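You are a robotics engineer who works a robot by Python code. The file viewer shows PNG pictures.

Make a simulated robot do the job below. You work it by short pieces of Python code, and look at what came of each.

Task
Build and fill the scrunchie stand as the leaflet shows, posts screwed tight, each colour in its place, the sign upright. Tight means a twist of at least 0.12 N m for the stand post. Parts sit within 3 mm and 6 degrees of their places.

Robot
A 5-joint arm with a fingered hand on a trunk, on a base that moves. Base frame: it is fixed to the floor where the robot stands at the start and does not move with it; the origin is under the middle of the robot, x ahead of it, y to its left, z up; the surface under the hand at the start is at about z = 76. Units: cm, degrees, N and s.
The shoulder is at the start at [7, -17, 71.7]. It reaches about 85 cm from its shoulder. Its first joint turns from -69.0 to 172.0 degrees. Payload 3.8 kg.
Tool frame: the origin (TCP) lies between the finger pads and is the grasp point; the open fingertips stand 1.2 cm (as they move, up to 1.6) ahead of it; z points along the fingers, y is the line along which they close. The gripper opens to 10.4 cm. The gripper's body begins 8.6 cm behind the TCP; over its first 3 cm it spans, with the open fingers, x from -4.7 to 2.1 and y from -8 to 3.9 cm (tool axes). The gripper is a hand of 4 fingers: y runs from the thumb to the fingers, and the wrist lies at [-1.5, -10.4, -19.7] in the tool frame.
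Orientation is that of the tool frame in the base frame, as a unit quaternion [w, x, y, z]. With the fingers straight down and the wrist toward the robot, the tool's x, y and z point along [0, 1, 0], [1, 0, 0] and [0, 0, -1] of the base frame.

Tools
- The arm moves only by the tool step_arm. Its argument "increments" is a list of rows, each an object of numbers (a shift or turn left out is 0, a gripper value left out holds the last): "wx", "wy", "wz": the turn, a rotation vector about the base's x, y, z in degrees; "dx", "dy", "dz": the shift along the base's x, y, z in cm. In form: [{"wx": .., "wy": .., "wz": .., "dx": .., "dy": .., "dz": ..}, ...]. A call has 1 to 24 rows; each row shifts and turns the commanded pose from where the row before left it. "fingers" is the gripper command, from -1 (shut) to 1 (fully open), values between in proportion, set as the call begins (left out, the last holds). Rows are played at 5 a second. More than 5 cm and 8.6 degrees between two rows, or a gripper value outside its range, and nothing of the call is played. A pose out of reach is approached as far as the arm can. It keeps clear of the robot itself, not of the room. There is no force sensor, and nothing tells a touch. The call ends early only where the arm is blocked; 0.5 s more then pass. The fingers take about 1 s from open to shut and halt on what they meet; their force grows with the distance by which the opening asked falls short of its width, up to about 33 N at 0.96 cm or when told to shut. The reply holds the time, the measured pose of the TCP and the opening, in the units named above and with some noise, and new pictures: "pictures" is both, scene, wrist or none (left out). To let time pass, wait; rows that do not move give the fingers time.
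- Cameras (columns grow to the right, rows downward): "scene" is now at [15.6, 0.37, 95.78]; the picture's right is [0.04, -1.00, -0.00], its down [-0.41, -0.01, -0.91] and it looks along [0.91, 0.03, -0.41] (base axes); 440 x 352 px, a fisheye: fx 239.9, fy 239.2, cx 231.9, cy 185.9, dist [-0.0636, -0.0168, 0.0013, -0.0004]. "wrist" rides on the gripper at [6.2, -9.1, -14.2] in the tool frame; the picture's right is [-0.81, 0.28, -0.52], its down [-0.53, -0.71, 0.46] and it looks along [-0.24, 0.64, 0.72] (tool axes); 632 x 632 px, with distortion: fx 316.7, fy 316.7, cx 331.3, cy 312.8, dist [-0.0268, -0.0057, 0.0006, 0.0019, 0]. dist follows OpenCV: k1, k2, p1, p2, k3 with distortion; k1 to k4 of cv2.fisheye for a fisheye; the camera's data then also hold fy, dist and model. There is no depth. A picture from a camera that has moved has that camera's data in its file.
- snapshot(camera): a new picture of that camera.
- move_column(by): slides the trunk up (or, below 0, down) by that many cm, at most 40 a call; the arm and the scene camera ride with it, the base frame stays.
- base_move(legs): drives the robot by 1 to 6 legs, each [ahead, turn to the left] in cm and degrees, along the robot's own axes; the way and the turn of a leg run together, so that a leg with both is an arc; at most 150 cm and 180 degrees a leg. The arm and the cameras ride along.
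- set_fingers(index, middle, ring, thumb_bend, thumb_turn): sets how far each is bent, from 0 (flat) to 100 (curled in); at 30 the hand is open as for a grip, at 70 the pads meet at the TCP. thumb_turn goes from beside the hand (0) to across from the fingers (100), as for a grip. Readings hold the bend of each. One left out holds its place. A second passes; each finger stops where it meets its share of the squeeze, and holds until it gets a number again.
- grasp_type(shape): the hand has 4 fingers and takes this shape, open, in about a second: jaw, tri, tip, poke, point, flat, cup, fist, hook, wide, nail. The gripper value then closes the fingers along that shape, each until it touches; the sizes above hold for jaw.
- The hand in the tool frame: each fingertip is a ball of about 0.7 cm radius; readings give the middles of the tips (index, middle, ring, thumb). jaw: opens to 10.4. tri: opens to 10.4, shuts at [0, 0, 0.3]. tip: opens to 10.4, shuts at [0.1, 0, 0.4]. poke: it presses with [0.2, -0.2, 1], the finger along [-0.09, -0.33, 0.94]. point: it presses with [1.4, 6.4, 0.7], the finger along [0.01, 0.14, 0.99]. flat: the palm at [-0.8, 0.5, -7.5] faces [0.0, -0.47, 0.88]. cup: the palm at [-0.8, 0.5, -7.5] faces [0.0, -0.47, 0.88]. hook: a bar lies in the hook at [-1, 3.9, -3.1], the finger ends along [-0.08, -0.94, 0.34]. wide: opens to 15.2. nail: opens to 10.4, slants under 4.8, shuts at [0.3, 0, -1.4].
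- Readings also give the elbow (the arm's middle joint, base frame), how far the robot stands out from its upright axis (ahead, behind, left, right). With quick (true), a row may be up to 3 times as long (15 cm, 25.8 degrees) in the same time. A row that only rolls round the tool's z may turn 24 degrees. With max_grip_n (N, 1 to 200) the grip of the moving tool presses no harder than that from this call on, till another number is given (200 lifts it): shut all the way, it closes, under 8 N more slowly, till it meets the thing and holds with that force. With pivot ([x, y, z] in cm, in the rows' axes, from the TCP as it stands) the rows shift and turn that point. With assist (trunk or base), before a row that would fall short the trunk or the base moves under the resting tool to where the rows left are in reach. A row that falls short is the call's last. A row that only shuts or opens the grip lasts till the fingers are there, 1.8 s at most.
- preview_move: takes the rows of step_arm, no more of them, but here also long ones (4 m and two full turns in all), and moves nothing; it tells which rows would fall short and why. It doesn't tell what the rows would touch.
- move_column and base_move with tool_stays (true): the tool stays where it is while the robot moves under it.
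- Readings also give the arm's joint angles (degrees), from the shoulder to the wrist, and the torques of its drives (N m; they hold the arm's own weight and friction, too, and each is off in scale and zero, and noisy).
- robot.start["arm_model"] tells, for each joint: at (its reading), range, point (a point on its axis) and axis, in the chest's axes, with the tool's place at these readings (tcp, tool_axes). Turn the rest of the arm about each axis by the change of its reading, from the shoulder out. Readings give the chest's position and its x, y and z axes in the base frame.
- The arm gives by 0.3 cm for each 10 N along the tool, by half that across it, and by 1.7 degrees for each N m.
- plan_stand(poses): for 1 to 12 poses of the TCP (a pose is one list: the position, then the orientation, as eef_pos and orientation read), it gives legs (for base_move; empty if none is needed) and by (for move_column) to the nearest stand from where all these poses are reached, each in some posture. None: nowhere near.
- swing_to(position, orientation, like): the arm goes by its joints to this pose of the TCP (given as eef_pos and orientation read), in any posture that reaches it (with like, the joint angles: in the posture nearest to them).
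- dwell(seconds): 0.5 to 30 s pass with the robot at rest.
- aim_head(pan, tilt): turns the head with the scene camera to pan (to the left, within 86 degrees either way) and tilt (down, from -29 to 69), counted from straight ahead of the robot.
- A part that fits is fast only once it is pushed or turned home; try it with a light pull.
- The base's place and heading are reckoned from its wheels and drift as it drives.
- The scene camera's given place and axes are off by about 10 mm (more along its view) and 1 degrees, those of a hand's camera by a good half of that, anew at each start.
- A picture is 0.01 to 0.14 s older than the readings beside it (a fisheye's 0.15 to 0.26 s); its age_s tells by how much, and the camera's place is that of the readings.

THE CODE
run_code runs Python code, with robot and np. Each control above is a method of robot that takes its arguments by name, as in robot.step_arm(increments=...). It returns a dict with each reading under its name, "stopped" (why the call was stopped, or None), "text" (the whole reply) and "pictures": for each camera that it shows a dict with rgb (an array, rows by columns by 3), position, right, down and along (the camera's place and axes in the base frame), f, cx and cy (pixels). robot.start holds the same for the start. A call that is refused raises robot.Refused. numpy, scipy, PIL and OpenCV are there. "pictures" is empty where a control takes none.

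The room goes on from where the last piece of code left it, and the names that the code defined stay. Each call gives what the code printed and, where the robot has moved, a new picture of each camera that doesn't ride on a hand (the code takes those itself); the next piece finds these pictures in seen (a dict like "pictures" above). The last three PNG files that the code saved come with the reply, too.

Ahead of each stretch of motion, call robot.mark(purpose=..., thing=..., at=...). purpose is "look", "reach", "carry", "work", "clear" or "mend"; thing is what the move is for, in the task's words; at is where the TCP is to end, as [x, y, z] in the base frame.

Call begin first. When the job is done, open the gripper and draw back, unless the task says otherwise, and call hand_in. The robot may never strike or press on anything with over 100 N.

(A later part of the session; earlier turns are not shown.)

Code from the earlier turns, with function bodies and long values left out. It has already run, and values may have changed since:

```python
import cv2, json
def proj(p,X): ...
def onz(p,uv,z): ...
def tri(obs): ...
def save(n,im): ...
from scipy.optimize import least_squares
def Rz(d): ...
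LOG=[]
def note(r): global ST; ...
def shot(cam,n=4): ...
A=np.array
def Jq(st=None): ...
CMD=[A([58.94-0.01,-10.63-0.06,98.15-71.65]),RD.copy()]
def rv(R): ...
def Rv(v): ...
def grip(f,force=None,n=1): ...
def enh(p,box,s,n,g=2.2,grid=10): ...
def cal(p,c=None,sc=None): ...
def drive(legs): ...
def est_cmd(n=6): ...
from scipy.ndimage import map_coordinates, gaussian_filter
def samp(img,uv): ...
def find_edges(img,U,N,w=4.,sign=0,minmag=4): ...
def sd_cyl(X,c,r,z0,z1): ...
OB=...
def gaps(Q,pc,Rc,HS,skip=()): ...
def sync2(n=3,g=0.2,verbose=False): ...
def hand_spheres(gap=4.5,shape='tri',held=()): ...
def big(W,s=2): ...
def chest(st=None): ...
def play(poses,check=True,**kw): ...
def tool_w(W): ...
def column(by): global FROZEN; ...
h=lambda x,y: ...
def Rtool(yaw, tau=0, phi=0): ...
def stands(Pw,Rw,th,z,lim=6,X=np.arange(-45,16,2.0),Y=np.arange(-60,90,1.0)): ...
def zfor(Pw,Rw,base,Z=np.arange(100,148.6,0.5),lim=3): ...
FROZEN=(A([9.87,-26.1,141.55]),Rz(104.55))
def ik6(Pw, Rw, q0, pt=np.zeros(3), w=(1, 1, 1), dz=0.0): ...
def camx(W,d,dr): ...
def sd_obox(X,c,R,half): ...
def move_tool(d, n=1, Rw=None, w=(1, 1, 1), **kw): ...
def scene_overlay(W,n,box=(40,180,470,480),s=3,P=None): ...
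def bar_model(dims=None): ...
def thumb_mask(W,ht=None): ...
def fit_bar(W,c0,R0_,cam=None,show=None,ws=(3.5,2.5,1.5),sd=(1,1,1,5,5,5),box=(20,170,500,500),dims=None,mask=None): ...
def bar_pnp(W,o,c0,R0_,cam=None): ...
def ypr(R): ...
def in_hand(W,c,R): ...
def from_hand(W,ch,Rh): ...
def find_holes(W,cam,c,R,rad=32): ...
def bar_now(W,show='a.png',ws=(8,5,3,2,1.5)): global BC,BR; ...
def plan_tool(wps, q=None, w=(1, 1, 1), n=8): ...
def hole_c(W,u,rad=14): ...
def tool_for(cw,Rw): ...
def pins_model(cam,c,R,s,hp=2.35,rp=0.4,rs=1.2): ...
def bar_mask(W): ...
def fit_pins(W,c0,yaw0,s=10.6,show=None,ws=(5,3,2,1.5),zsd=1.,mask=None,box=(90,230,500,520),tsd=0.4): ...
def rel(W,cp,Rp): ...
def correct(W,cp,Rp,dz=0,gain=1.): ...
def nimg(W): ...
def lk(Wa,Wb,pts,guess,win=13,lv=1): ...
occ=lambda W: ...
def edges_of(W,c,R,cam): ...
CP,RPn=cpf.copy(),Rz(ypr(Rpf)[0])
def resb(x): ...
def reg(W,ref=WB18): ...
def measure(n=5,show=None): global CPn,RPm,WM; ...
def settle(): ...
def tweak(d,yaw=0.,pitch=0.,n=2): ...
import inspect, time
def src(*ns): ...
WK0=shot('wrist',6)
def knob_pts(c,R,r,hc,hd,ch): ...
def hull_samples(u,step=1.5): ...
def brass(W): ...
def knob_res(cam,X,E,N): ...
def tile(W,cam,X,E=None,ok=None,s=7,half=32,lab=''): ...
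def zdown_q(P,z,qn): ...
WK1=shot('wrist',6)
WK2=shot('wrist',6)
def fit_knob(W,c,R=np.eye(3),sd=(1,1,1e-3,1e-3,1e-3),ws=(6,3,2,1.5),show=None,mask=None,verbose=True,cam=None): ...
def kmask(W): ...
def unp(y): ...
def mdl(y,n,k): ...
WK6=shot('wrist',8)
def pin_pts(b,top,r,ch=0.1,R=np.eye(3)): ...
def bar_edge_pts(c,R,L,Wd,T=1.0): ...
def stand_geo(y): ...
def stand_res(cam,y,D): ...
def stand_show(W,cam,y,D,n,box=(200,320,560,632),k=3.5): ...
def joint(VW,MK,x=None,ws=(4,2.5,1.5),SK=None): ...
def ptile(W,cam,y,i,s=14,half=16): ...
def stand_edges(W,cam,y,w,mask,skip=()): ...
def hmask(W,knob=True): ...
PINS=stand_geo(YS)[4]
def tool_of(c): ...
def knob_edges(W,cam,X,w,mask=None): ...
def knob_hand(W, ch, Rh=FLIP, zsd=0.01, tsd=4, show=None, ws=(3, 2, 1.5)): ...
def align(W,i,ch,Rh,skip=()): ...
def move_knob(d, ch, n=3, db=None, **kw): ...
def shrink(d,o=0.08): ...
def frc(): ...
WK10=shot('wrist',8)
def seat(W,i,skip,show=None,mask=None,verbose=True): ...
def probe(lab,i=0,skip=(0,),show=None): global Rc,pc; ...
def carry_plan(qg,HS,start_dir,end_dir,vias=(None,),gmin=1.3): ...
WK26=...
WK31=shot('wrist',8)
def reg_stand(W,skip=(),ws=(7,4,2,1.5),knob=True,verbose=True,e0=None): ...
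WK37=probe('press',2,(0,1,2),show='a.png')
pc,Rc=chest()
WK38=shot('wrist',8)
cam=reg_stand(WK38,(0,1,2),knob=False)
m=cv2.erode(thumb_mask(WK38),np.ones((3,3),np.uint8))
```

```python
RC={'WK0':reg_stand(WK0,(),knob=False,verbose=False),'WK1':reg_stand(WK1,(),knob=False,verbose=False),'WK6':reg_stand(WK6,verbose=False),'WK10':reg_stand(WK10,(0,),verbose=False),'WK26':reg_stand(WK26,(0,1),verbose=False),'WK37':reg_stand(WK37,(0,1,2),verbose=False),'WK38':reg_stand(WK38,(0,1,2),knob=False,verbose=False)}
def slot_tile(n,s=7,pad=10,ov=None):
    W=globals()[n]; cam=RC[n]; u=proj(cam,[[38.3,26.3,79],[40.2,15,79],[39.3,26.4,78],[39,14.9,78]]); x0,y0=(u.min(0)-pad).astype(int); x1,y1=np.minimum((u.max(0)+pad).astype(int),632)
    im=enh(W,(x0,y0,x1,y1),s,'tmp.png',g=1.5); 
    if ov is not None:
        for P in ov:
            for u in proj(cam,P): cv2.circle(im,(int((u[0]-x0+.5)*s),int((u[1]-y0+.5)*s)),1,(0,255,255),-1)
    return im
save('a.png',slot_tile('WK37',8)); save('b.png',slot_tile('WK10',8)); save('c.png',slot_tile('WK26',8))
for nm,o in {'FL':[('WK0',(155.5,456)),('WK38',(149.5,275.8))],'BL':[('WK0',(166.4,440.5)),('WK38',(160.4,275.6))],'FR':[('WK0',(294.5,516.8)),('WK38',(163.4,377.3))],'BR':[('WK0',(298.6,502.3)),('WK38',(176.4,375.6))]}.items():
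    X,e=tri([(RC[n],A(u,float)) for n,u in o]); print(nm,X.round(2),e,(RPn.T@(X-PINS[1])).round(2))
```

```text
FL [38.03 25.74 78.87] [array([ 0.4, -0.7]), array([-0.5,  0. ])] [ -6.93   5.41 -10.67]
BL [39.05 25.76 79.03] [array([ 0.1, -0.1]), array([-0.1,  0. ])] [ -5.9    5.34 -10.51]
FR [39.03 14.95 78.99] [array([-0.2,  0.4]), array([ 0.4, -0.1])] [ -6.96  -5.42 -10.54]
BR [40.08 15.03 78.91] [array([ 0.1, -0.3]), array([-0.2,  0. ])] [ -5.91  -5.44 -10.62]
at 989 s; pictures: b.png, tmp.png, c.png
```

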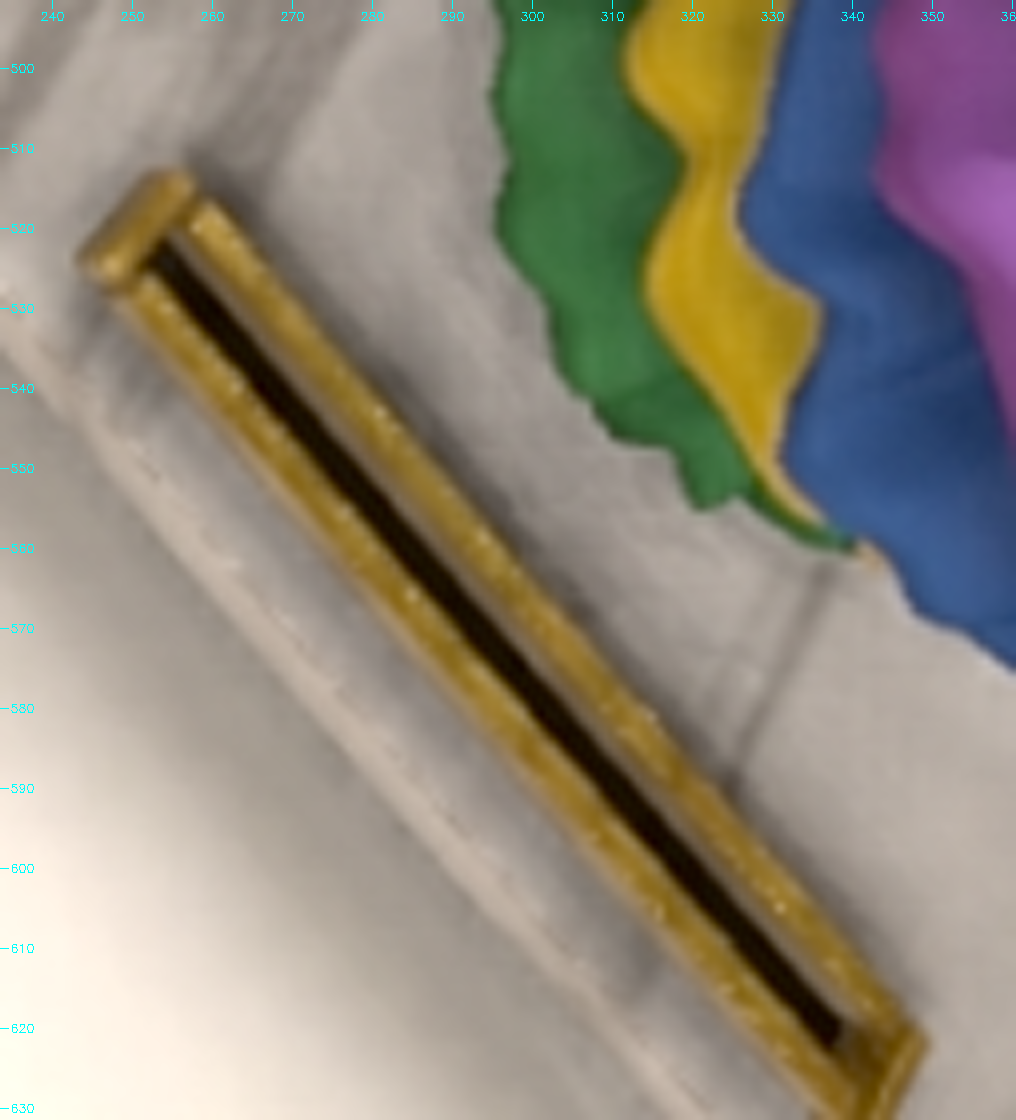

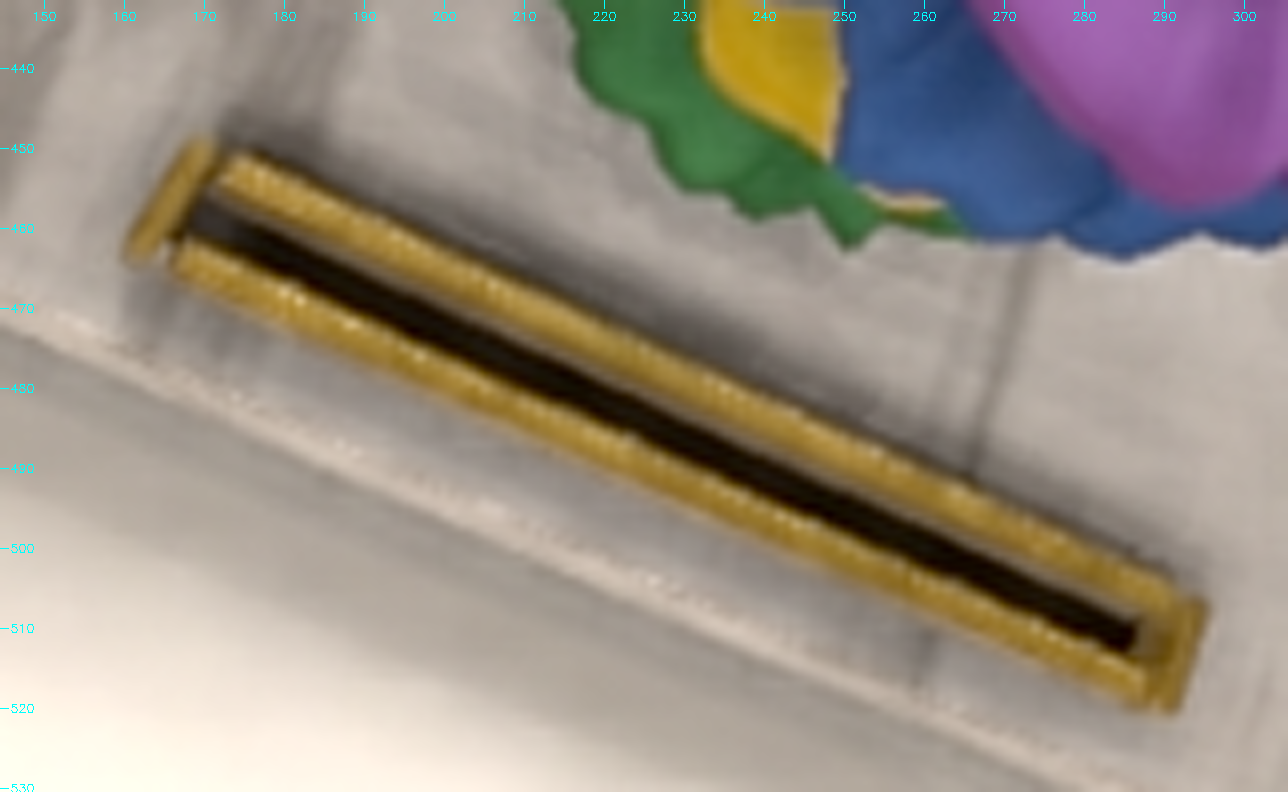

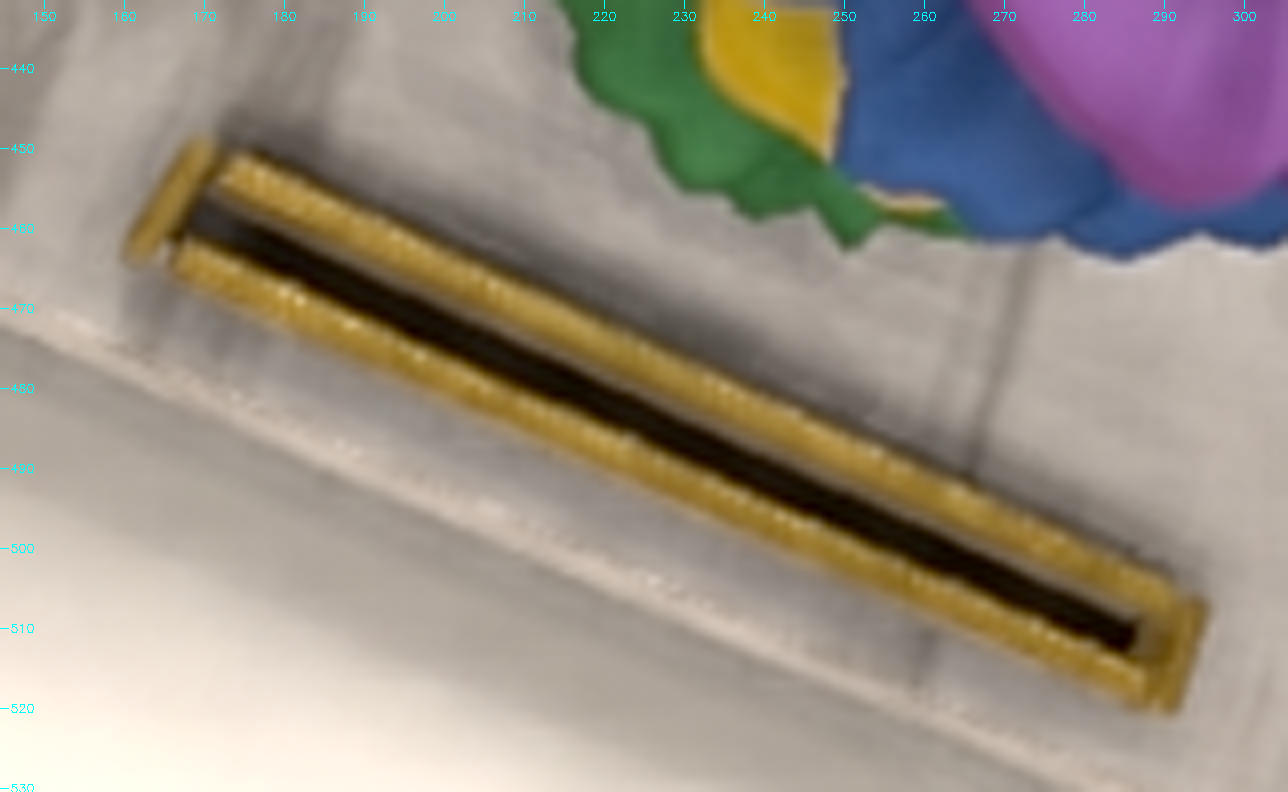

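```python
SGN=A([[sx,sy,sz] for sx in(-1,1) for sy in(-1,1) for sz in(-1,1)],float)
def box_pts(c,R,hs): return A(c)+(SGN*hs)@R.T
def box_sil(cam,c,R,hs,step=2.0,trim=3.0):
    # samples along the silhouette edges of a box: returns 3D points (box frame, unit cube) and edge directions
    u=proj(cam,box_pts(c,R,hs)); H=cv2.convexHull(u.astype(np.float32),returnPoints=False)[:,0]; P=[];T=[]
    for a,b in zip(H,np.roll(H,-1)):
        L=np.linalg.norm(u[a]-u[b])
        if L<2*trim+1 or np.abs(SGN[a]-SGN[b]).sum()!=2: continue
        t=np.arange(trim,L-trim,step)/L; P.append(SGN[a]+(SGN[b]-SGN[a])*t[:,None]); T.append(np.tile(SGN[b]-SGN[a],(len(t),1))/2)
    return np.vstack(P),np.vstack(T)
def box_edges(W,cam,c,R,hs,w,mask=None,dark=75,zmin=None):
    P,T=box_sil(cam,c,R,hs); X=c+(P*hs)@R.T; U=proj(cam,X); t=proj(cam,X+0.02*T@R.T)-U; N=np.c_[t[:,1],-t[:,0]]; N/=np.linalg.norm(N,axis=1,keepdims=True); N*=np.sign(((U-proj(cam,c))*N).sum(1))[:,None]
    img=gaussian_filter(W['rgbf'],(0.4,0.4,0)); E,ok=find_edges(img,U,N,w,sign=1,minmag=5); ins=samp(img,(E-1.7*N)[:,None])[:,0]; ok&=(ins.mean(1)<dark)&(E>4).all(1)&(E<627).all(1)
    if mask is not None: Ui=np.clip(E.round().astype(int),0,631); ok&=mask[Ui[:,1],Ui[:,0]]==0
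    if zmin is not None: ok&=~((P[:,2]<-0.999)&(np.abs(P[:,1])<0.85))
    return P,E,N,ok
def box_res(cam,c,R,hs,D): P,E,N,ok=D; return ((E-proj(cam,c+(P*hs)@R.T))*N).sum(1)[ok]
def box_show(W,cam,c,R,hs,D,s=6,pad=10,g=1.8):
    u=proj(cam,box_pts(c,R,hs)); x0,y0=np.maximum((u.min(0)-pad).astype(int),0); x1,y1=np.minimum((u.max(0)+pad).astype(int),632); im=cv2.resize((255*(W['rgbf'][y0:y1,x0:x1]/255)**(1/g)).astype(np.uint8),None,fx=s,fy=s,interpolation=cv2.INTER_CUBIC).copy(); Pp=lambda u:(int((u[0]-x0+.5)*s),int((u[1]-y0+.5)*s))
    for a in range(8):
        for b in range(a):
            if np.abs(SGN[a]-SGN[b]).sum()==2:
                for v in proj(cam,c+((SGN[a]+(SGN[b]-SGN[a])*np.linspace(0,1,25)[:,None])*hs)@R.T): cv2.circle(im,Pp(v),1,(0,255,255),-1)
    if D is not None:
        for v in D[1][D[3]]: cv2.circle(im,Pp(v),1,(255,0,0),-1)
    return im
def body_mask(W):
    m=thumb_mask(W); cv2.fillPoly(m,[A([[355,365],[400,225],[450,212],[632,250],[632,570],[585,535],[550,455],[500,425],[455,365],[405,420],[355,425]],np.int32)],1); return cv2.dilate(m,np.ones((5,5),np.uint8))
ns=['WK2','WK3','WK5','WK19','WK22','WK28','WK29','WK31','WSG3']; ns.remove('WSG3')
def sg(y): return A([84.22,-34.97,79.32])+y[:3],Rz(5.9+y[3])@Rv(np.radians([y[4],y[5],0])),A([0.165,5.0,2.5])+y[6:9]
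x=np.zeros(9+6*len(ns)); MS=[body_mask(globals()[n]) for n in ns]; cm=lambda y,i:camx(globals()[ns[i]],y[9+6*i:12+6*i],y[12+6*i:15+6*i])
for w in (5,3,2):
    D=[box_edges(globals()[n],cm(x,i),*sg(x),w,MS[i],zmin=0) for i,n in enumerate(ns)]
    so=least_squares(lambda y:np.concatenate([box_res(cm(y,i),*sg(y),D[i])/0.4 for i in range(len(ns))]+[y[:9]/A([.5,.5,.5,2,.3,4,.1,.2,.2]),[(sg(y)[0][2]-sg(y)[2][2]-76.8)/0.06],y[9:]/np.tile([.05,.05,.05,.08,.08,.08],len(ns))]),x,loss='soft_l1',max_nfev=10); x=so.x
cS,RS,hS=sg(x); print(cS.round(2),x[3:6].round(2),(2*hS).round(3),np.median(abs(so.fun)).round(2),np.sqrt(np.diag(np.linalg.inv(so.jac.T@so.jac)))[:9].round(3)); print(x[9:].reshape(-1,6).round(2),[d[3].sum() for d in D])
save('a.png',box_show(WK2,cm(x,0),cS,RS,hS,D[0],8)); save('b.png',box_show(WK31,cm(x,7),cS,RS,hS,D[7],8))
```

```text
[ 84.22 -34.91  79.31] [-0.19  0.14  0.12] [ 0.307 10.135  4.991] 0.27 [0.047 0.065 0.055 0.155 0.231 0.154 0.02  0.048 0.032]
[[-0.02  0.   -0.04  0.04  0.03  0.  ]
 [-0.03 -0.01 -0.02 -0.01  0.04 -0.03]
 [ 0.03 -0.03 -0.    0.   -0.03  0.06]
 [ 0.03  0.01  0.05 -0.04 -0.03  0.02]
 [ 0.01 -0.01  0.02 -0.04 -0.07 -0.  ]
 [ 0.01  0.02  0.    0.02  0.   -0.  ]
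 [-0.02  0.03 -0.56  0.09  0.05 -0.  ]
 [-0.01 -0.01  0.03 -0.03 -0.   -0.05]] [np.int64(106), np.int64(70), np.int64(114), np.int64(92), np.int64(95), np.int64(57), np.int64(11), np.int64(74)]
at 989 s; pictures: a.png, b.png
```

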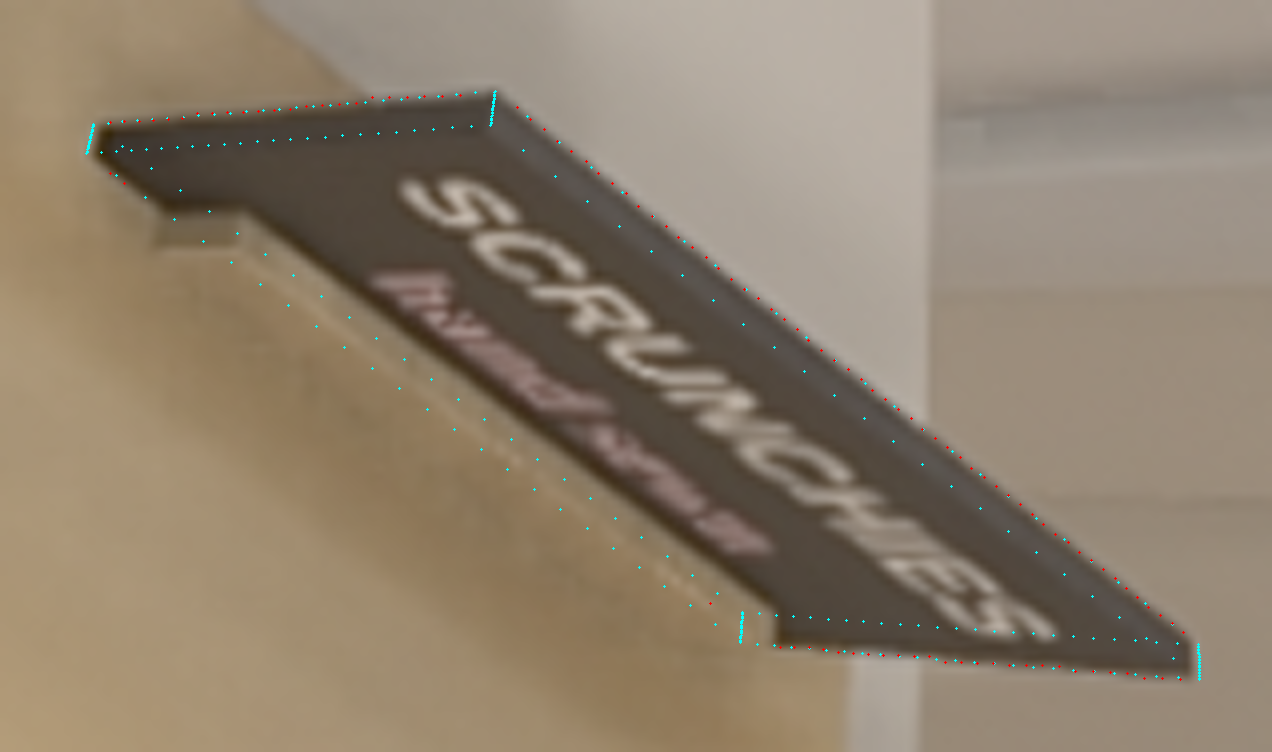

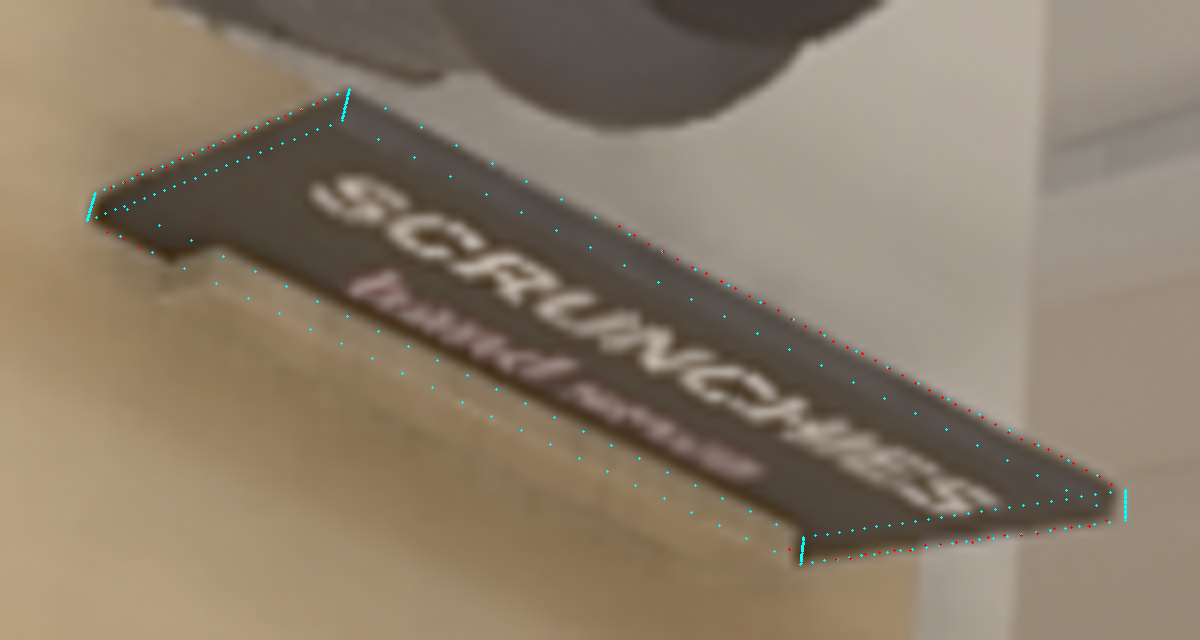

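```python
bp=[]
for l in LOG:
    b=l.get('robot x, y, heading')
    if b is not None and (not bp or np.abs(A(b)-bp[-1]).max()>1.5): bp.append(A(b))
print(A(bp).round(0).tolist())
PPICK=cS+[0,0,1.7]; SLOT=PINS[1]+RPn@A([-6.42,-0.02,0]); SLOT[2]=78.95; PPLACE=A([SLOT[0],SLOT[1],78.1+2.5+1.7]); print(PPICK,PPLACE)
def edge_x(y): return 33.5+(20-y)*np.tan(np.radians(5.6))
res=[]
t0=time.time()
for yaw,sgn in ((95.7,-1),(-84.3,1)):
    for tau in (-10,0,10,20,30,40,50,60):
        Rw=Rtool(yaw,sgn*tau); rows=[]
        for th in range(-30,181,15):
            for z in range(84,149,4):
                for X_,Y_,q in stands(PPICK,Rw,th,z,X=np.arange(0,17,4.),Y=np.arange(-90,30,2.)): rows.append((th,z,X_,round(Y_),q.round(0).astype(int).tolist()))
        res.append((yaw,tau,rows)); print(yaw,tau,len(rows),sorted(set(r[0] for r in rows)),(min(r[1] for r in rows),max(r[1] for r in rows)) if rows else '',round(time.time()-t0))
```

```text
[[0.0, 0.0, -0.0], [6.0, -0.0, -0.0], [5.0, -2.0, 97.0], [4.0, -18.0, -159.0], [4.0, -17.0, 68.0], [5.0, -3.0, 99.0], [8.0, -15.0, 101.0], [10.0, -26.0, 102.0], [10.0, -26.0, 80.0], [10.0, -26.0, 104.0]]
[ 84.22101852 -34.91428363  81.01472972] [39.05123497 20.37670254 82.3       ]
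95.7 -10 45 [45, 60, 75, 90] (84, 120) 1
95.7 0 92 [45, 60, 75, 90, 105, 120] (84, 128) 1
95.7 10 144 [30, 45, 60, 75, 90, 105, 120] (84, 132) 2
95.7 20 203 [30, 45, 60, 75, 90, 105, 120, 135] (84, 136) 3
95.7 30 250 [30, 45, 60, 75, 90, 105, 120, 135] (84, 140) 3
95.7 40 273 [30, 45, 60, 75, 90, 105, 120, 135] (84, 144) 4
95.7 50 262 [30, 45, 60, 75, 90, 105, 120, 135, 150] (84, 144) 5
95.7 60 279 [15, 30, 45, 60, 75, 90, 105, 120, 135, 150] (84, 140) 5
-84.3 -10 19 [30, 45, 60, 75] (96, 132) 6
-84.3 0 52 [30, 45, 60, 75] (84, 140) 7
-84.3 10 98 [15, 30, 45, 60, 75, 90] (84, 144) 7
-84.3 20 153 [15, 30, 45, 60, 75, 90, 105] (84, 144) 7
-84.3 30 198 [0, 15, 30, 45, 60, 75, 90, 105] (84, 144) 8
-84.3 40 224 [0, 15, 30, 45, 60, 75, 90, 105] (84, 136) 9
-84.3 50 257 [-15, 0, 15, 30, 45, 60, 75, 90, 105] (84, 140) 9
-84.3 60 260 [-15, 0, 15, 30, 45, 60, 75, 90, 105, 120] (84, 136) 10
at 989 s; pictures: none, as the robot has not moved
```

```python
for yaw,sgn in ((-84.3,1),(95.7,-1)):
  for tau in (10,20,30,40):
    Rw=Rtool(yaw,sgn*tau)
    for th in (60,75,90,104.5):
        o=[]
        for z in range(96,149,6):
            for X_,Y_,q in stands(PPICK,Rw,th,z,lim=7,X=A([9.87]),Y=np.arange(-90,30,1.)): o.append('%d:y%.0f%s'%(z,Y_,q.round(0).astype(int).tolist()))
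        if o: print(yaw,tau,'th',th,' '.join(o).replace(', ',','))
```

```text
-84.3 10 th 60 120:y-40[29,43,60,-108,120] 126:y-38[26,41,52,-97,122] 132:y-34[25,41,39,-84,123]
-84.3 10 th 75 120:y-54[37,47,41,-103,126] 126:y-52[35,45,31,-92,128]
-84.3 10 th 90 114:y-64[46,58,25,-101,124]
-84.3 20 th 60 120:y-40[20,44,71,-106,130] 126:y-38[17,43,63,-96,133] 132:y-34[14,41,53,-83,135] 138:y-27[14,41,35,-65,135]
-84.3 20 th 75 120:y-55[28,46,54,-104,135] 126:y-53[25,44,46,-94,138] 132:y-49[23,43,35,-82,140]
-84.3 20 th 90 114:y-67[39,56,36,-103,135] 120:y-65[37,53,27,-93,137]
-84.3 20 th 104.5 102:y-72[47,73,26,-106,127] 108:y-72[46,69,18,-97,130]
-84.3 30 th 60 120:y-38[11,47,80,-102,141] 126:y-35[6,46,73,-91,144] 132:y-30[1,45,62,-78,147] 138:y-21[-1,44,44,-58,149]
-84.3 30 th 75 120:y-54[18,48,65,-103,146] 126:y-51[14,46,59,-94,149] 132:y-46[10,44,50,-82,153] 138:y-39[7,43,37,-67,155]
-84.3 30 th 90 114:y-67[30,55,47,-103,145] 120:y-66[27,52,40,-95,148] 126:y-63[25,49,32,-85,151] 132:y-58[23,47,20,-72,154]
-84.3 30 th 104.5 102:y-75[40,70,34,-105,137] 108:y-75[39,67,27,-97,141]
-84.3 40 th 60 114:y-38[5,52,92,-106,148] 120:y-35[-1,51,86,-97,154] 126:y-30[-8,51,79,-85,159] 132:y-21[-15,50,66,-68,165]
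-84.3 40 th 75 120:y-51[6,51,75,-101,158] 126:y-47[0,49,69,-92,163]
-84.3 40 th 90 114:y-67[20,56,58,-104,155] 120:y-65[16,53,52,-96,160] 126:y-61[12,50,46,-87,164]
-84.3 40 th 104.5 102:y-77[32,69,41,-105,147] 108:y-76[30,65,35,-98,151] 114:y-75[28,62,28,-90,155]
95.7 10 th 60 96:y-57[-43,127,59,48,94] 102:y-54[-46,121,63,43,87] 108:y-49[-48,113,64,41,79] 114:y-40[-51,103,60,44,68]
95.7 10 th 75 96:y-71[-49,123,44,52,101] 102:y-68[-50,117,51,45,95] 108:y-64[-50,110,55,40,88] 114:y-57[-51,101,57,38,79] 120:y-27[-53,75,25,70,52]
95.7 10 th 90 96:y-78[-54,113,23,62,102] 102:y-77[-54,108,32,53,98] 108:y-74[-53,102,39,46,92] 108:y-27[130,113,21,-106,-124] 114:y-68[-52,95,43,42,84] 120:y-60[-52,84,43,43,73]
95.7 10 th 104.5 108:y-40[133,117,32,-107,-117] 114:y-41[134,120,23,-97,-120] 114:y-72[-52,83,22,54,83] 120:y-64[-50,73,20,56,74]
95.7 20 th 60 96:y-62[-43,131,67,32,92] 102:y-58[-44,124,72,27,85] 108:y-53[-46,115,74,24,76] 114:y-46[-47,104,73,25,65] 120:y-19[-50,81,39,59,41]
95.7 20 th 75 96:y-76[-51,128,49,37,100] 102:y-73[-50,122,58,29,94] 108:y-68[-50,114,64,24,85] 114:y-62[-49,103,67,21,75] 126:y-41[-48,77,53,34,48] 126:y-27[-48,68,30,57,39]
95.7 20 th 90 96:y-84[-57,118,28,48,102] 102:y-82[-56,114,38,38,97] 108:y-79[-54,107,47,30,90] 114:y-73[-52,98,52,25,81] 114:y-24[137,119,24,-100,-137] 126:y-58[-47,75,48,29,58]
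95.7 20 th 104.5 114:y-36[141,124,38,-102,-132] 120:y-38[143,126,28,-91,-134] 120:y-74[-49,79,35,34,73] 126:y-65[-45,68,29,38,61]
95.7 30 th 60 96:y-65[-42,134,75,17,89] 102:y-60[-43,125,81,11,80] 108:y-54[-43,114,83,9,69] 114:y-48[-43,101,82,10,56] 120:y-12[-44,73,25,67,28]
95.7 30 th 75 96:y-81[-53,134,53,24,99] 102:y-76[-51,126,64,15,91] 108:y-70[-49,115,72,8,80] 114:y-63[-46,102,75,5,67] 126:y-48[-42,76,65,15,41]
95.7 30 th 90 102:y-87[-58,118,43,24,96] 108:y-82[-55,110,54,15,88] 114:y-76[-51,99,60,10,76] 114:y-21[145,121,36,-103,-147] 120:y-23[147,124,28,-93,-151] 126:y-27[148,126,15,-81,-153] 126:y-63[-41,74,57,12,50] 132:y-54[-37,63,44,23,37]
95.7 30 th 104.5 108:y-88[-57,99,34,26,89] 114:y-34[150,124,50,-104,-142] 120:y-36[153,127,43,-95,-145] 120:y-78[-47,81,44,17,68] 126:y-39[155,129,33,-84,-148] 126:y-72[-41,70,39,19,55] 132:y-63[-32,59,24,31,42]
95.7 40 th 60 96:y-66[-42,135,83,2,84] 102:y-60[-40,122,89,-4,71] 108:y-54[-39,108,91,-5,57] 114:y-48[-38,95,88,-2,43] 120:y-42[-37,82,81,5,31] 120:y-8[-36,68,14,72,16] 126:y-33[-37,71,67,19,20] 126:y-15[-36,65,31,55,14]
95.7 40 th 75 96:y-85[-58,139,53,13,100] 102:y-78[-52,128,70,0,88] 108:y-70[-46,112,80,-7,71] 108:y-9[147,113,34,-107,-156] 114:y-11[149,117,26,-98,-160] 126:y-52[-34,70,71,2,27] 132:y-46[-30,60,57,15,17]
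95.7 40 th 90 108:y-83[-54,111,61,0,82] 114:y-21[155,122,48,-106,-157] 120:y-23[157,125,41,-98,-161] 126:y-26[160,128,32,-87,-165] 126:y-66[-32,70,61,0,36] 132:y-62[-26,59,49,9,24] 138:y-51[-18,50,21,33,12]
95.7 40 th 104.5 114:y-35[160,123,61,-105,-152] 120:y-81[-41,79,50,2,57] 126:y-76[-32,68,43,6,43] 132:y-71[-22,58,28,17,29]
at 989 s; pictures: none, as the robot has not moved
```

```python
ff=lambda o:' '.join('%.1f%s'%(z,str(q.round(0).astype(int).tolist()).replace(' ','')) for z,q,s in o if q[0]<100)
ZZ=np.arange(96,148.6,0.5)
for yaw,sgn in ((95.7,-1),(-84.3,1)):
  for tau in (10,15,20,30,40):
    Rw=Rtool(yaw,sgn*tau)
    for th in (40,50,60,65,70,75,80,85,90,97,104.5):
        a=zfor(PPICK,Rw,(9.87,-26.1,th),Z=ZZ,lim=5); b=zfor(PPLACE,Rw,(9.87,-26.1,th),Z=ZZ,lim=5)
        if ff(a) or (ff(b) and th in (75,90,104.5)): print(yaw,tau,'th',th,'| pick',ff(a),'| place',ff(b))
for l in LOG:
    if l.get('shape')=='tip': last=l
seen_=set()
for l in LOG:
    if l.get('shape') in('tip','wide','jaw') and 'fingertips' in l:
        k=(l['shape'],round(l['finger_gap']))
        if k not in seen_: seen_.add(k); print(l['shape'],l['finger_gap'],l['fingertips'],l['bend'])
```

```text
95.7 10 th 40 | pick 96.5[-43,122,53,66,73] | place 
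95.7 10 th 50 | pick 110.7[-51,105,53,58,62] | place 
95.7 10 th 70 | pick 119.4[-54,79,31,67,53] | place 
95.7 10 th 75 | pick 119.4[-53,74,22,73,52] | place 
95.7 10 th 104.5 | pick  | place 122.4[-59,110,124,-48,112]
95.7 15 th 40 | pick 101.9[-44,118,62,54,67] | place 
95.7 15 th 50 | pick 113.3[-50,101,58,49,57] | place 
95.7 15 th 65 | pick 121.2[-52,82,42,55,48] | place 
95.7 15 th 70 | pick 122.4[-52,76,35,60,47] | place 145.0[11,-5,63,-35,-32]
95.7 15 th 75 | pick 122.8[-51,71,26,65,46] | place 118.8[13,-1,116,-89,-26]
95.7 15 th 104.5 | pick  | place 144.7[-14,26,82,-35,18]
95.7 20 th 40 | pick 104.8[-43,115,67,45,61] | place 
95.7 20 th 50 | pick 115.2[-49,98,62,42,51] | place 
95.7 20 th 60 | pick 121.4[-50,84,52,46,45] | place 
95.7 20 th 65 | pick 123.4[-50,78,45,49,42] | place 
95.7 20 th 70 | pick 124.9[-49,73,37,54,40] | place 
95.7 20 th 75 | pick 125.6[-48,68,28,60,39] | place 
95.7 20 th 90 | pick  | place 129.9[-4,17,109,-66,-5]
95.7 20 th 104.5 | pick  | place 133.4[-20,35,108,-57,23]
95.7 30 th 40 | pick 108.1[-41,108,76,30,49] | place 
95.7 30 th 60 | pick 124.9[-44,76,55,36,31] | place 
95.7 30 th 65 | pick 127.4[-43,70,47,41,28] | place 
95.7 30 th 70 | pick 129.2[-41,65,37,46,26] | place 
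95.7 30 th 75 | pick 130.1[-39,60,26,53,25] | place 
95.7 30 th 104.5 | pick  | place 120.8[-17,44,129,-83,23]
95.7 40 th 40 | pick 109.7[-37,100,83,19,36] | place 
95.7 40 th 50 | pick 120.4[-38,81,72,22,24] | place 
95.7 40 th 60 | pick 128.2[-36,67,54,31,15] | place 
95.7 40 th 65 | pick 131.1[-34,61,43,38,12] | place 
95.7 40 th 70 | pick 132.9[-31,57,30,46,11] | place 
-84.3 10 th 50 | pick 127.3[23,41,55,-92,116] | place 
-84.3 15 th 50 | pick 127.4[18,42,60,-90,122] | place 
-84.3 15 th 60 | pick 138.3[21,41,23,-62,128] | place 
-84.3 20 th 50 | pick 126.5[14,43,67,-90,127] | place 
-84.3 20 th 60 | pick 138.3[14,41,34,-63,135] | place 
-84.3 30 th 50 | pick 122.6[6,47,80,-92,137] | place 
-84.3 30 th 60 | pick 135.0[0,44,55,-70,149] | place 
-84.3 30 th 65 | pick 138.8[0,43,41,-60,152] | place 
-84.3 30 th 70 | pick 141.3[3,43,25,-49,154] | place 
-84.3 40 th 50 | pick 117.2[0,52,92,-95,147] | place 
-84.3 40 th 60 | pick 129.1[-12,50,73,-77,162] | place 
jaw 10.36 [[0.58, 5.81, 0.25], [-1.13, 5.92, 0.43], [-2.76, 5.9, 0.01], [0.04, -5.89, 0.16]] [30.0, 30.0, 30.0, 30.0, 97.0]
jaw 6.92 [[0.59, 4.15, 0.46], [-1.12, 4.13, 0.37], [-2.75, 4.22, -0.02], [0.01, -4.08, 0.34]] [44.0, 44.0, 44.0, 43.0, 99.0]
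at 989 s; pictures: none, as the robot has not moved
```

```python
def tip_spheres(gap=10.4,held=()):
    S=hand_spheres(gap,'tri').tolist(); S=S[:18]; h_=gap/2+0.7
    S+=[[0.2,h_,0.3,0.75],[0.3,h_+0.1,-1.5,0.9],[0.5,max(h_*0.55+2.3,4),-3.6,1.0],[0.7,h_*0.25+3.6,-5.6,1.1]]
    for x in (-0.9,-2.6): S+=[[x,2.5,-4.5,1.1],[x,-0.3,-6.0,1.0],[x,4,-6,1.1],[x,1,-4.7,1.0]]
    return A(S+[list(s) for s in held],float)
HT=tip_spheres()
OB['marble']=lambda X:sd_obox(X,A([*(PINS[1]+RPn@A([-1.1,0,0]))[:2],74.1]),RPn,A([6.6,16.6,4.0]))
OB['slot']=lambda X:sd_obox(X,SLOT-[0,0,1],RPn,A([0.55,5.45,1.0]))
OB['sign']=lambda X:sd_obox(X,cS,RS,hS)
qn=ik6(pc+Rc@CMD[0],Rc@CMD[1],Jq())[0]
for th in (104.5,100,95,90,85,80,75,70):
    g,p,R=gaps(A([qn]),pc,Rz(th),HT); print(th,(pc+Rz(th)@p[0]).round(1),{k:round(float(v.min()),1) for k,v in g.items() if v.min()<6})
for tau in (20,25):
    Rw=Rtool(95.7,-tau); print('tau',tau)
    for th in (66,69,72,75,78):
        for z,q,s in zfor(PPICK,Rw,(9.87,-26.1,th),Z=ZZ,lim=5):
            if q[0]<100: g,_,_=gaps(A([q]),A([9.87,-26.1,z]),Rz(th),HT); print(' pick',th,round(z,1),q.round(0),round(s,2),{k:round(float(v.min()),1) for k,v in g.items() if v.min()<6})
    for th in (80,85,88,91,94,97,100,104.5):
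        for z,q,s in zfor(PPLACE,Rw,(9.87,-26.1,th),Z=ZZ,lim=5):
            if q[0]<100: g,_,_=gaps(A([q]),A([9.87,-26.1,z]),Rz(th),HT); print(' place',th,round(z,1),q.round(0),round(s,2),{k:round(float(v.min()),1) for k,v in g.items() if v.min()<3})
```

```text
104.5 [46.4 10.4 95.1] {'pR': 5.9, 'bar': 5.0, 'pinM': 5.8, 'pinR': 4.7}
100 [49.1  7.5 95.1] {'pinR': 5.3}
95 [51.9  3.9 95.1] {}
90 [54.4  0.1 95.1] {}
85 [56.5 -3.8 95.1] {}
80 [58.2 -8.  95.1] {}
75 [ 59.6 -12.3  95.1] {}
70 [ 60.7 -16.7  95.1] {}
tau 20
 pick 66 123.8 [-50.  77.  43.  50.  42.] -8.12 {'table': 3.5, 'sign': 0.0, 'board': 3.2, 'rest': 4.3}
 pick 69 124.7 [-49.  74.  39.  53.  41.] -6.91 {'table': 3.5, 'sign': 0.0, 'board': 3.2, 'rest': 4.3}
 pick 72 125.3 [-48.  70.  34.  56.  40.] -6.68 {'table': 3.5, 'sign': 0.0, 'board': 3.2, 'rest': 4.3}
 pick 75 125.6 [-48.  68.  28.  60.  39.] -7.3 {'table': 3.5, 'sign': 0.0, 'board': 3.2, 'rest': 4.3}
 pick 78 125.4 [-47.  65.  21.  64.  39.] -8.5 {'table': 3.5, 'sign': 0.0, 'board': 3.2, 'rest': 4.3}
 place 85 123.7 [  2.  11. 116. -79. -14.] 0.32 {'slot': 2.3, 'kR': 2.7, 'kM': 0.9}
 place 88 128.1 [ -2.  15. 111. -70.  -9.] 0.39 {'slot': 2.3, 'kR': 2.7, 'kM': 0.9}
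 place 91 130.6 [ -5.  18. 108. -65.  -3.] 0.45 {'slot': 2.3, 'kR': 2.7, 'kM': 0.9}
 place 94 132.1 [ -8.  21. 107. -62.   2.] 0.5 {'slot': 2.3, 'kR': 2.7, 'kM': 0.9}
 place 97 133.0 [-11.  25. 106. -59.   7.] 0.55 {'slot': 2.3, 'kR': 2.7, 'kM': 0.9}
 place 100 133.5 [-14.  29. 107. -58.  13.] 0.62 {'slot': 2.3, 'kR': 2.7, 'kM': 0.9}
 place 104.5 133.4 [-20.  35. 108. -57.  23.] 0.69 {'slot': 2.3, 'kR': 2.7, 'kM': 0.9}
tau 25
 pick 66 125.9 [-46.  73.  45.  45.  35.] -6.2 {'table': 3.5, 'sign': 0.0, 'board': 3.2, 'rest': 4.3}
 pick 69 126.9 [-46.  70.  40.  48.  34.] -5.64 {'table': 3.5, 'sign': 0.0, 'board': 3.2, 'rest': 4.3}
 pick 72 127.6 [-45.  67.  34.  52.  33.] -5.6 {'table': 3.5, 'sign': 0.0, 'board': 3.2, 'rest': 4.3}
 pick 75 128.0 [-44.  64.  28.  56.  32.] -6.08 {'table': 3.5, 'sign': 0.0, 'board': 3.2, 'rest': 4.3}
 pick 78 127.9 [-43.  62.  21.  60.  32.] -8.02 {'table': 3.5, 'sign': 0.0, 'board': 3.2, 'rest': 4.3}
 place 88 111.8 [  12.   17.  131. -103.  -14.] 0.46 {'table': -2.3, 'slot': 2.3, 'board': -0.3, 'kR': 2.7, 'kM': 1.3}
 place 91 117.8 [  2.  21. 127. -90.  -6.] 0.66 {'slot': 2.3, 'kR': 2.7, 'kM': 1.3}
 place 94 121.3 [ -4.  25. 124. -83.   0.] 0.78 {'slot': 2.3, 'kR': 2.7, 'kM': 1.3}
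 place 97 123.5 [ -9.  29. 122. -78.   7.] 0.86 {'slot': 2.3, 'kR': 2.7, 'kM': 1.3}
 place 100 125.1 [-13.  34. 121. -75.  14.] 0.94 {'slot': 2.3, 'kR': 2.7, 'kM': 1.3}
 place 104.5 126.4 [-20.  41. 120. -71.  25.] 1.05 {'slot': 2.3, 'kR': 2.7, 'kM': 1.3}
at 989 s; pictures: none, as the robot has not moved
```

```python
robot.mark(purpose='reach',thing='sign',at=[84.2,-34.9,81.0])
drive([[0,-32.3]]); note(robot.grasp_type(shape='tip')); print(ST['finger_gap'],ST['fingertips'],ST['bend'],ST['chest position'],ST['chest axes'],ST['eef_pos'])
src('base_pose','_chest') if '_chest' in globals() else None
```

```text
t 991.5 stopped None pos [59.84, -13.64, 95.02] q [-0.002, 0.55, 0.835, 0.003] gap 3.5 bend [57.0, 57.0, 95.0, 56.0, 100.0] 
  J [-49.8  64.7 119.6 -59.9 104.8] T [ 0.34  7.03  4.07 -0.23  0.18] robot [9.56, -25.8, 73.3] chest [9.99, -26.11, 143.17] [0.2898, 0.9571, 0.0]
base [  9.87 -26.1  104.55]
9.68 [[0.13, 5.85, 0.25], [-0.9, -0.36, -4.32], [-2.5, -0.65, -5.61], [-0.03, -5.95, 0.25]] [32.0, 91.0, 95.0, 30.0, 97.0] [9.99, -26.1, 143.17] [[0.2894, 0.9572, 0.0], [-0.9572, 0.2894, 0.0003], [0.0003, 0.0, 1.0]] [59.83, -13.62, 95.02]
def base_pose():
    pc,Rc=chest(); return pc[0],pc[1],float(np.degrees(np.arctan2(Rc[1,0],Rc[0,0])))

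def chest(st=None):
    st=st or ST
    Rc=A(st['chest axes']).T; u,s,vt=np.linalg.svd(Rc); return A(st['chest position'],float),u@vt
at 993 s; pictures: scene
```

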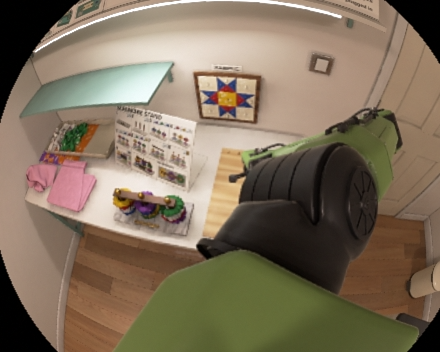

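```python
def refreeze():
    global FROZEN,pc,Rc
    L=[l for l in LOG[-3:] if abs(l['robot x, y, heading'][2]-ST['robot x, y, heading'][2])<0.3]; th=np.mean([np.degrees(np.arctan2(l['chest axes'][0][1],l['chest axes'][0][0])) for l in L])
    p,Rr,_=est_cmd(6); Rn=Rz(th); pcn=p-Rn@CMD[0]; print('chest from cmd',pcn.round(2),'read',np.mean([l['chest position'] for l in L],0).round(2),'th',round(th,2),'dR',np.degrees(rv((Rn.T@Rr)@CMD[1].T)).round(2))
    FROZEN=(pcn,Rn); pc,Rc=FROZEN; return th
TH=refreeze()
RW=Rtool(95.7,-20); TIPC=A([0.05,-0.05,0.25])   # middle between the two tips
GP_=cS+[0,0,1.5]; PT_=GP_-RW@TIPC; print(PT_)
o=[s for s in zfor(PT_,RW,(pc[0],pc[1],TH),Z=ZZ,lim=5) if s[1][0]<100]; print(ff(o)); zk,qS,_=o[0]
Q,ps=carry_plan(qS,HT,None,None)
print(A(Q)[::11].round(0))
```

```text
chest from cmd [  9.74 -25.99 143.11] read [  9.99 -26.1  143.17] th 73.17 dR [ 0.05 -0.11 -0.92]
[ 84.17772259 -34.86835669  81.06675389]
125.3[-48,69,31,58,40]
  gaps {} zmax 98.9
   rows 15
  gaps {} zmax 98.9
   rows 15
[[ 59.9 -13.8  95. ]
 [ 63.1 -15.   93.1]
 [ 66.1 -16.5  91.7]
 [ 69.  -18.3  91. ]
 [ 71.8 -20.5  91.1]
 [ 74.4 -23.1  92. ]
 [ 76.9 -25.9  93.3]
 [ 79.3 -28.8  95. ]
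 [ 81.7 -31.8  96.9]
 [ 84.2 -34.9  98.9]]
[[-50.  65. 119. -60. 105.]
 [-53.  70. 110. -45. 101.]
 [-55.  73. 101. -30.  96.]
 [-57.  74.  91. -14.  90.]
 [-57.  75.  81.   2.  85.]
 [-57.  75.  71.  16.  78.]
 [-56.  74.  61.  29.  70.]
 [-54.  73.  51.  40.  62.]
 [-51.  71.  41.  50.  51.]
 [-48.  69.  31.  58.  40.]]
at 993 s; pictures: scene
```

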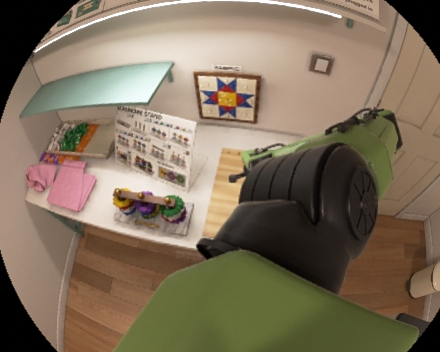

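```python
FROZEN=(A([9.93,-26.08,143.2]),Rz(TH)); pc,Rc=FROZEN; sync2(6,0.3,verbose=True)
o=[s for s in zfor(PT_,RW,(pc[0],pc[1],TH),Z=ZZ,lim=5) if s[1][0]<100]; print(ff(o)); zk,qS,_=o[0]; qS,e,ep=ik6(PT_,RW,qS,dz=zk-pc[2]); print(qS,e,ep)
Q,ps=carry_plan(qS,HT,None,None)
play(ps); print(ST['eef_pos'],Jq(),ST['finger_gap'],ST['fingertips'])
column(zk+4.5-pc[2]); pc,Rc=chest(); settle(); print(ST['eef_pos'],(pc+Rc@CMD[0]).round(2))
WS1=shot('wrist',8); save('b.png',big(WS1))
```

```text
sync2 dp [ 0.03  0.21 -0.09] dR [ 0.1 -0.1 -0.9]
125.7[-48,69,32,57,39]
[-48.17929727  69.14761753  31.67228567  56.98950696  39.39128602] [-0.00476023 -0.0130061  -0.00887775] 4.702582911169239e-06
  gaps {} zmax 98.6
   rows 15
  gaps {} zmax 98.6
   rows 15
[[ 59.9 -13.8  95. ]
 [ 63.  -15.   93.1]
 [ 66.  -16.5  91.7]
 [ 68.9 -18.3  91. ]
 [ 71.7 -20.6  91.1]
 [ 74.4 -23.1  91.9]
 [ 76.9 -25.9  93.2]
 [ 79.3 -28.8  94.8]
 [ 81.7 -31.8  96.6]
 [ 84.2 -34.9  98.6]]
[84.08, -34.97, 98.6] [-48.5  69.2  32.   56.8  39.7] 10.38 [[0.05, 5.86, 0.18], [-0.85, -0.48, -4.67], [-2.5, -0.65, -5.61], [-0.03, -5.95, 0.25]]
[84.24, -34.82, 85.55] [ 84.18 -34.87  85.57]
at 999 s; pictures: scene, b.png
```

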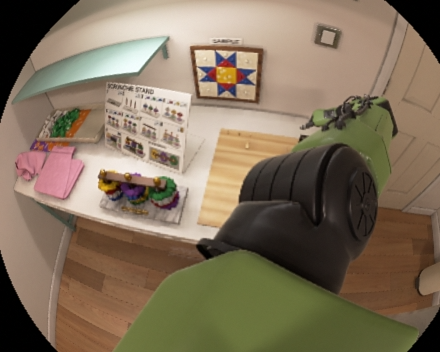

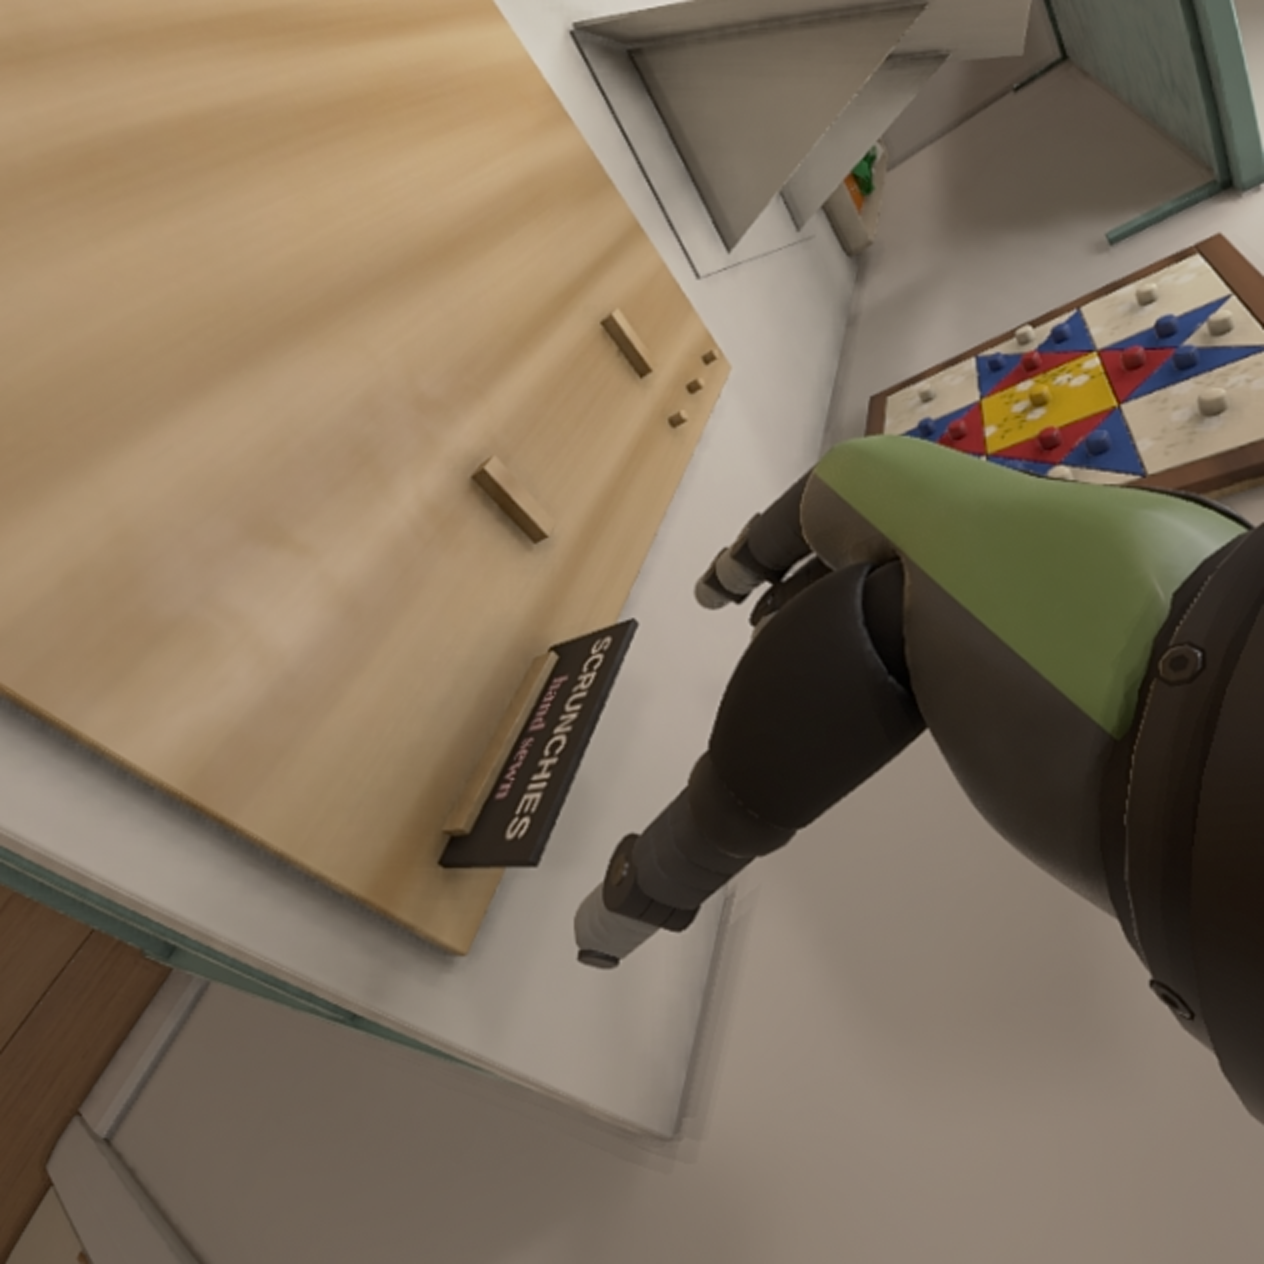

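```python
def fit_box(W,c0,R0_,hs,cam=None,sd=(1,1,.03,.2,1,2),ws=(12,6,3,2),mask=None,zmin=None,show=None,dark=75,s=6):
    cam=cal(W) if cam is None else cam; x=np.zeros(6); sd=A(sd,float); geo=lambda y:(A(c0)+y[:3],R0_@Rv(np.radians(y[3:6])))
    mask=body_mask(W) if mask is None else mask
    for w in ws:
        D=box_edges(W,cam,*geo(x),hs,w,mask,dark,zmin); so=least_squares(lambda y:np.r_[box_res(cam,*geo(y*sd),hs,D)/0.4,y*2],x/sd,loss='soft_l1'); x=so.x*sd
    c,R=geo(x); print('  box',c.round(2),'dx',x.round(2),'n',D[3].sum(),'mad',(np.median(abs(so.fun[:-6]))*0.4).round(2))
    if show: save(show,box_show(W,cam,c,R,hs,D,s))
    return c,R
u=proj(cal(WS1),box_pts(cS,RS,hS)); print((u*2).round(0))
X=onz(cal(WS1),[h(637,620),h(537,865)],81.8); print(X.round(2)); c0=A([*X.mean(0)[:2],79.31])
cS1,RS1=fit_box(WS1,c0,RS,hS,zmin=0,show='a.png',ws=(5,3,2)); fit_box(WS1,cS1,RS1,hS,zmin=0,sd=(1,1,1,3,3,2),ws=(3,2))
# free the length
for L in (5.0,5.03,5.07): fit_box(WS1,cS1,RS1,A([0.15,L,2.5]),zmin=0,ws=(2,))
pt,Rt=tool_w(WS1); tp=A(ST['fingertips']); print('tips in sign frame',[(RS1.T@(pt+Rt@t-cS1)).round(2) for t in tp[[0,3]]],np.degrees(rv(Rt@RW.T)).round(2),ypr(RS1))
```

```text
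[[426. 885.]
 [519. 888.]
 [546. 658.]
 [630. 630.]
 [433. 890.]
 [526. 892.]
 [551. 662.]
 [635. 635.]]
[[ 83.6  -29.21  81.8 ]
 [ 84.76 -39.14  81.8 ]]
  box [ 84.12 -34.15  79.24] dx [-0.06  0.02 -0.07 -0.41  0.33 -0.08] n 110 mad 0.12
  box [ 84.17 -34.11  79.13] dx [ 0.04  0.04 -0.1  -0.11  0.57  0.14] n 111 mad 0.1
  box [ 84.1  -34.21  79.25] dx [-0.02 -0.06  0.02  0.11  0.32  0.44] n 110 mad 0.1
  box [ 84.11 -34.19  79.24] dx [-0.01 -0.03  0.    0.02  0.28  0.24] n 110 mad 0.08
  box [ 84.13 -34.15  79.22] dx [ 0.01  0.01 -0.01 -0.06  0.07 -0.  ] n 109 mad 0.12
tips in sign frame [array([-0.18,  5.17,  6.21]), array([-0.07, -6.64,  6.15])] [-0.19  0.54 -0.  ] [ 5.6 -0.3  0.5]
at 999 s; pictures: a.png
```

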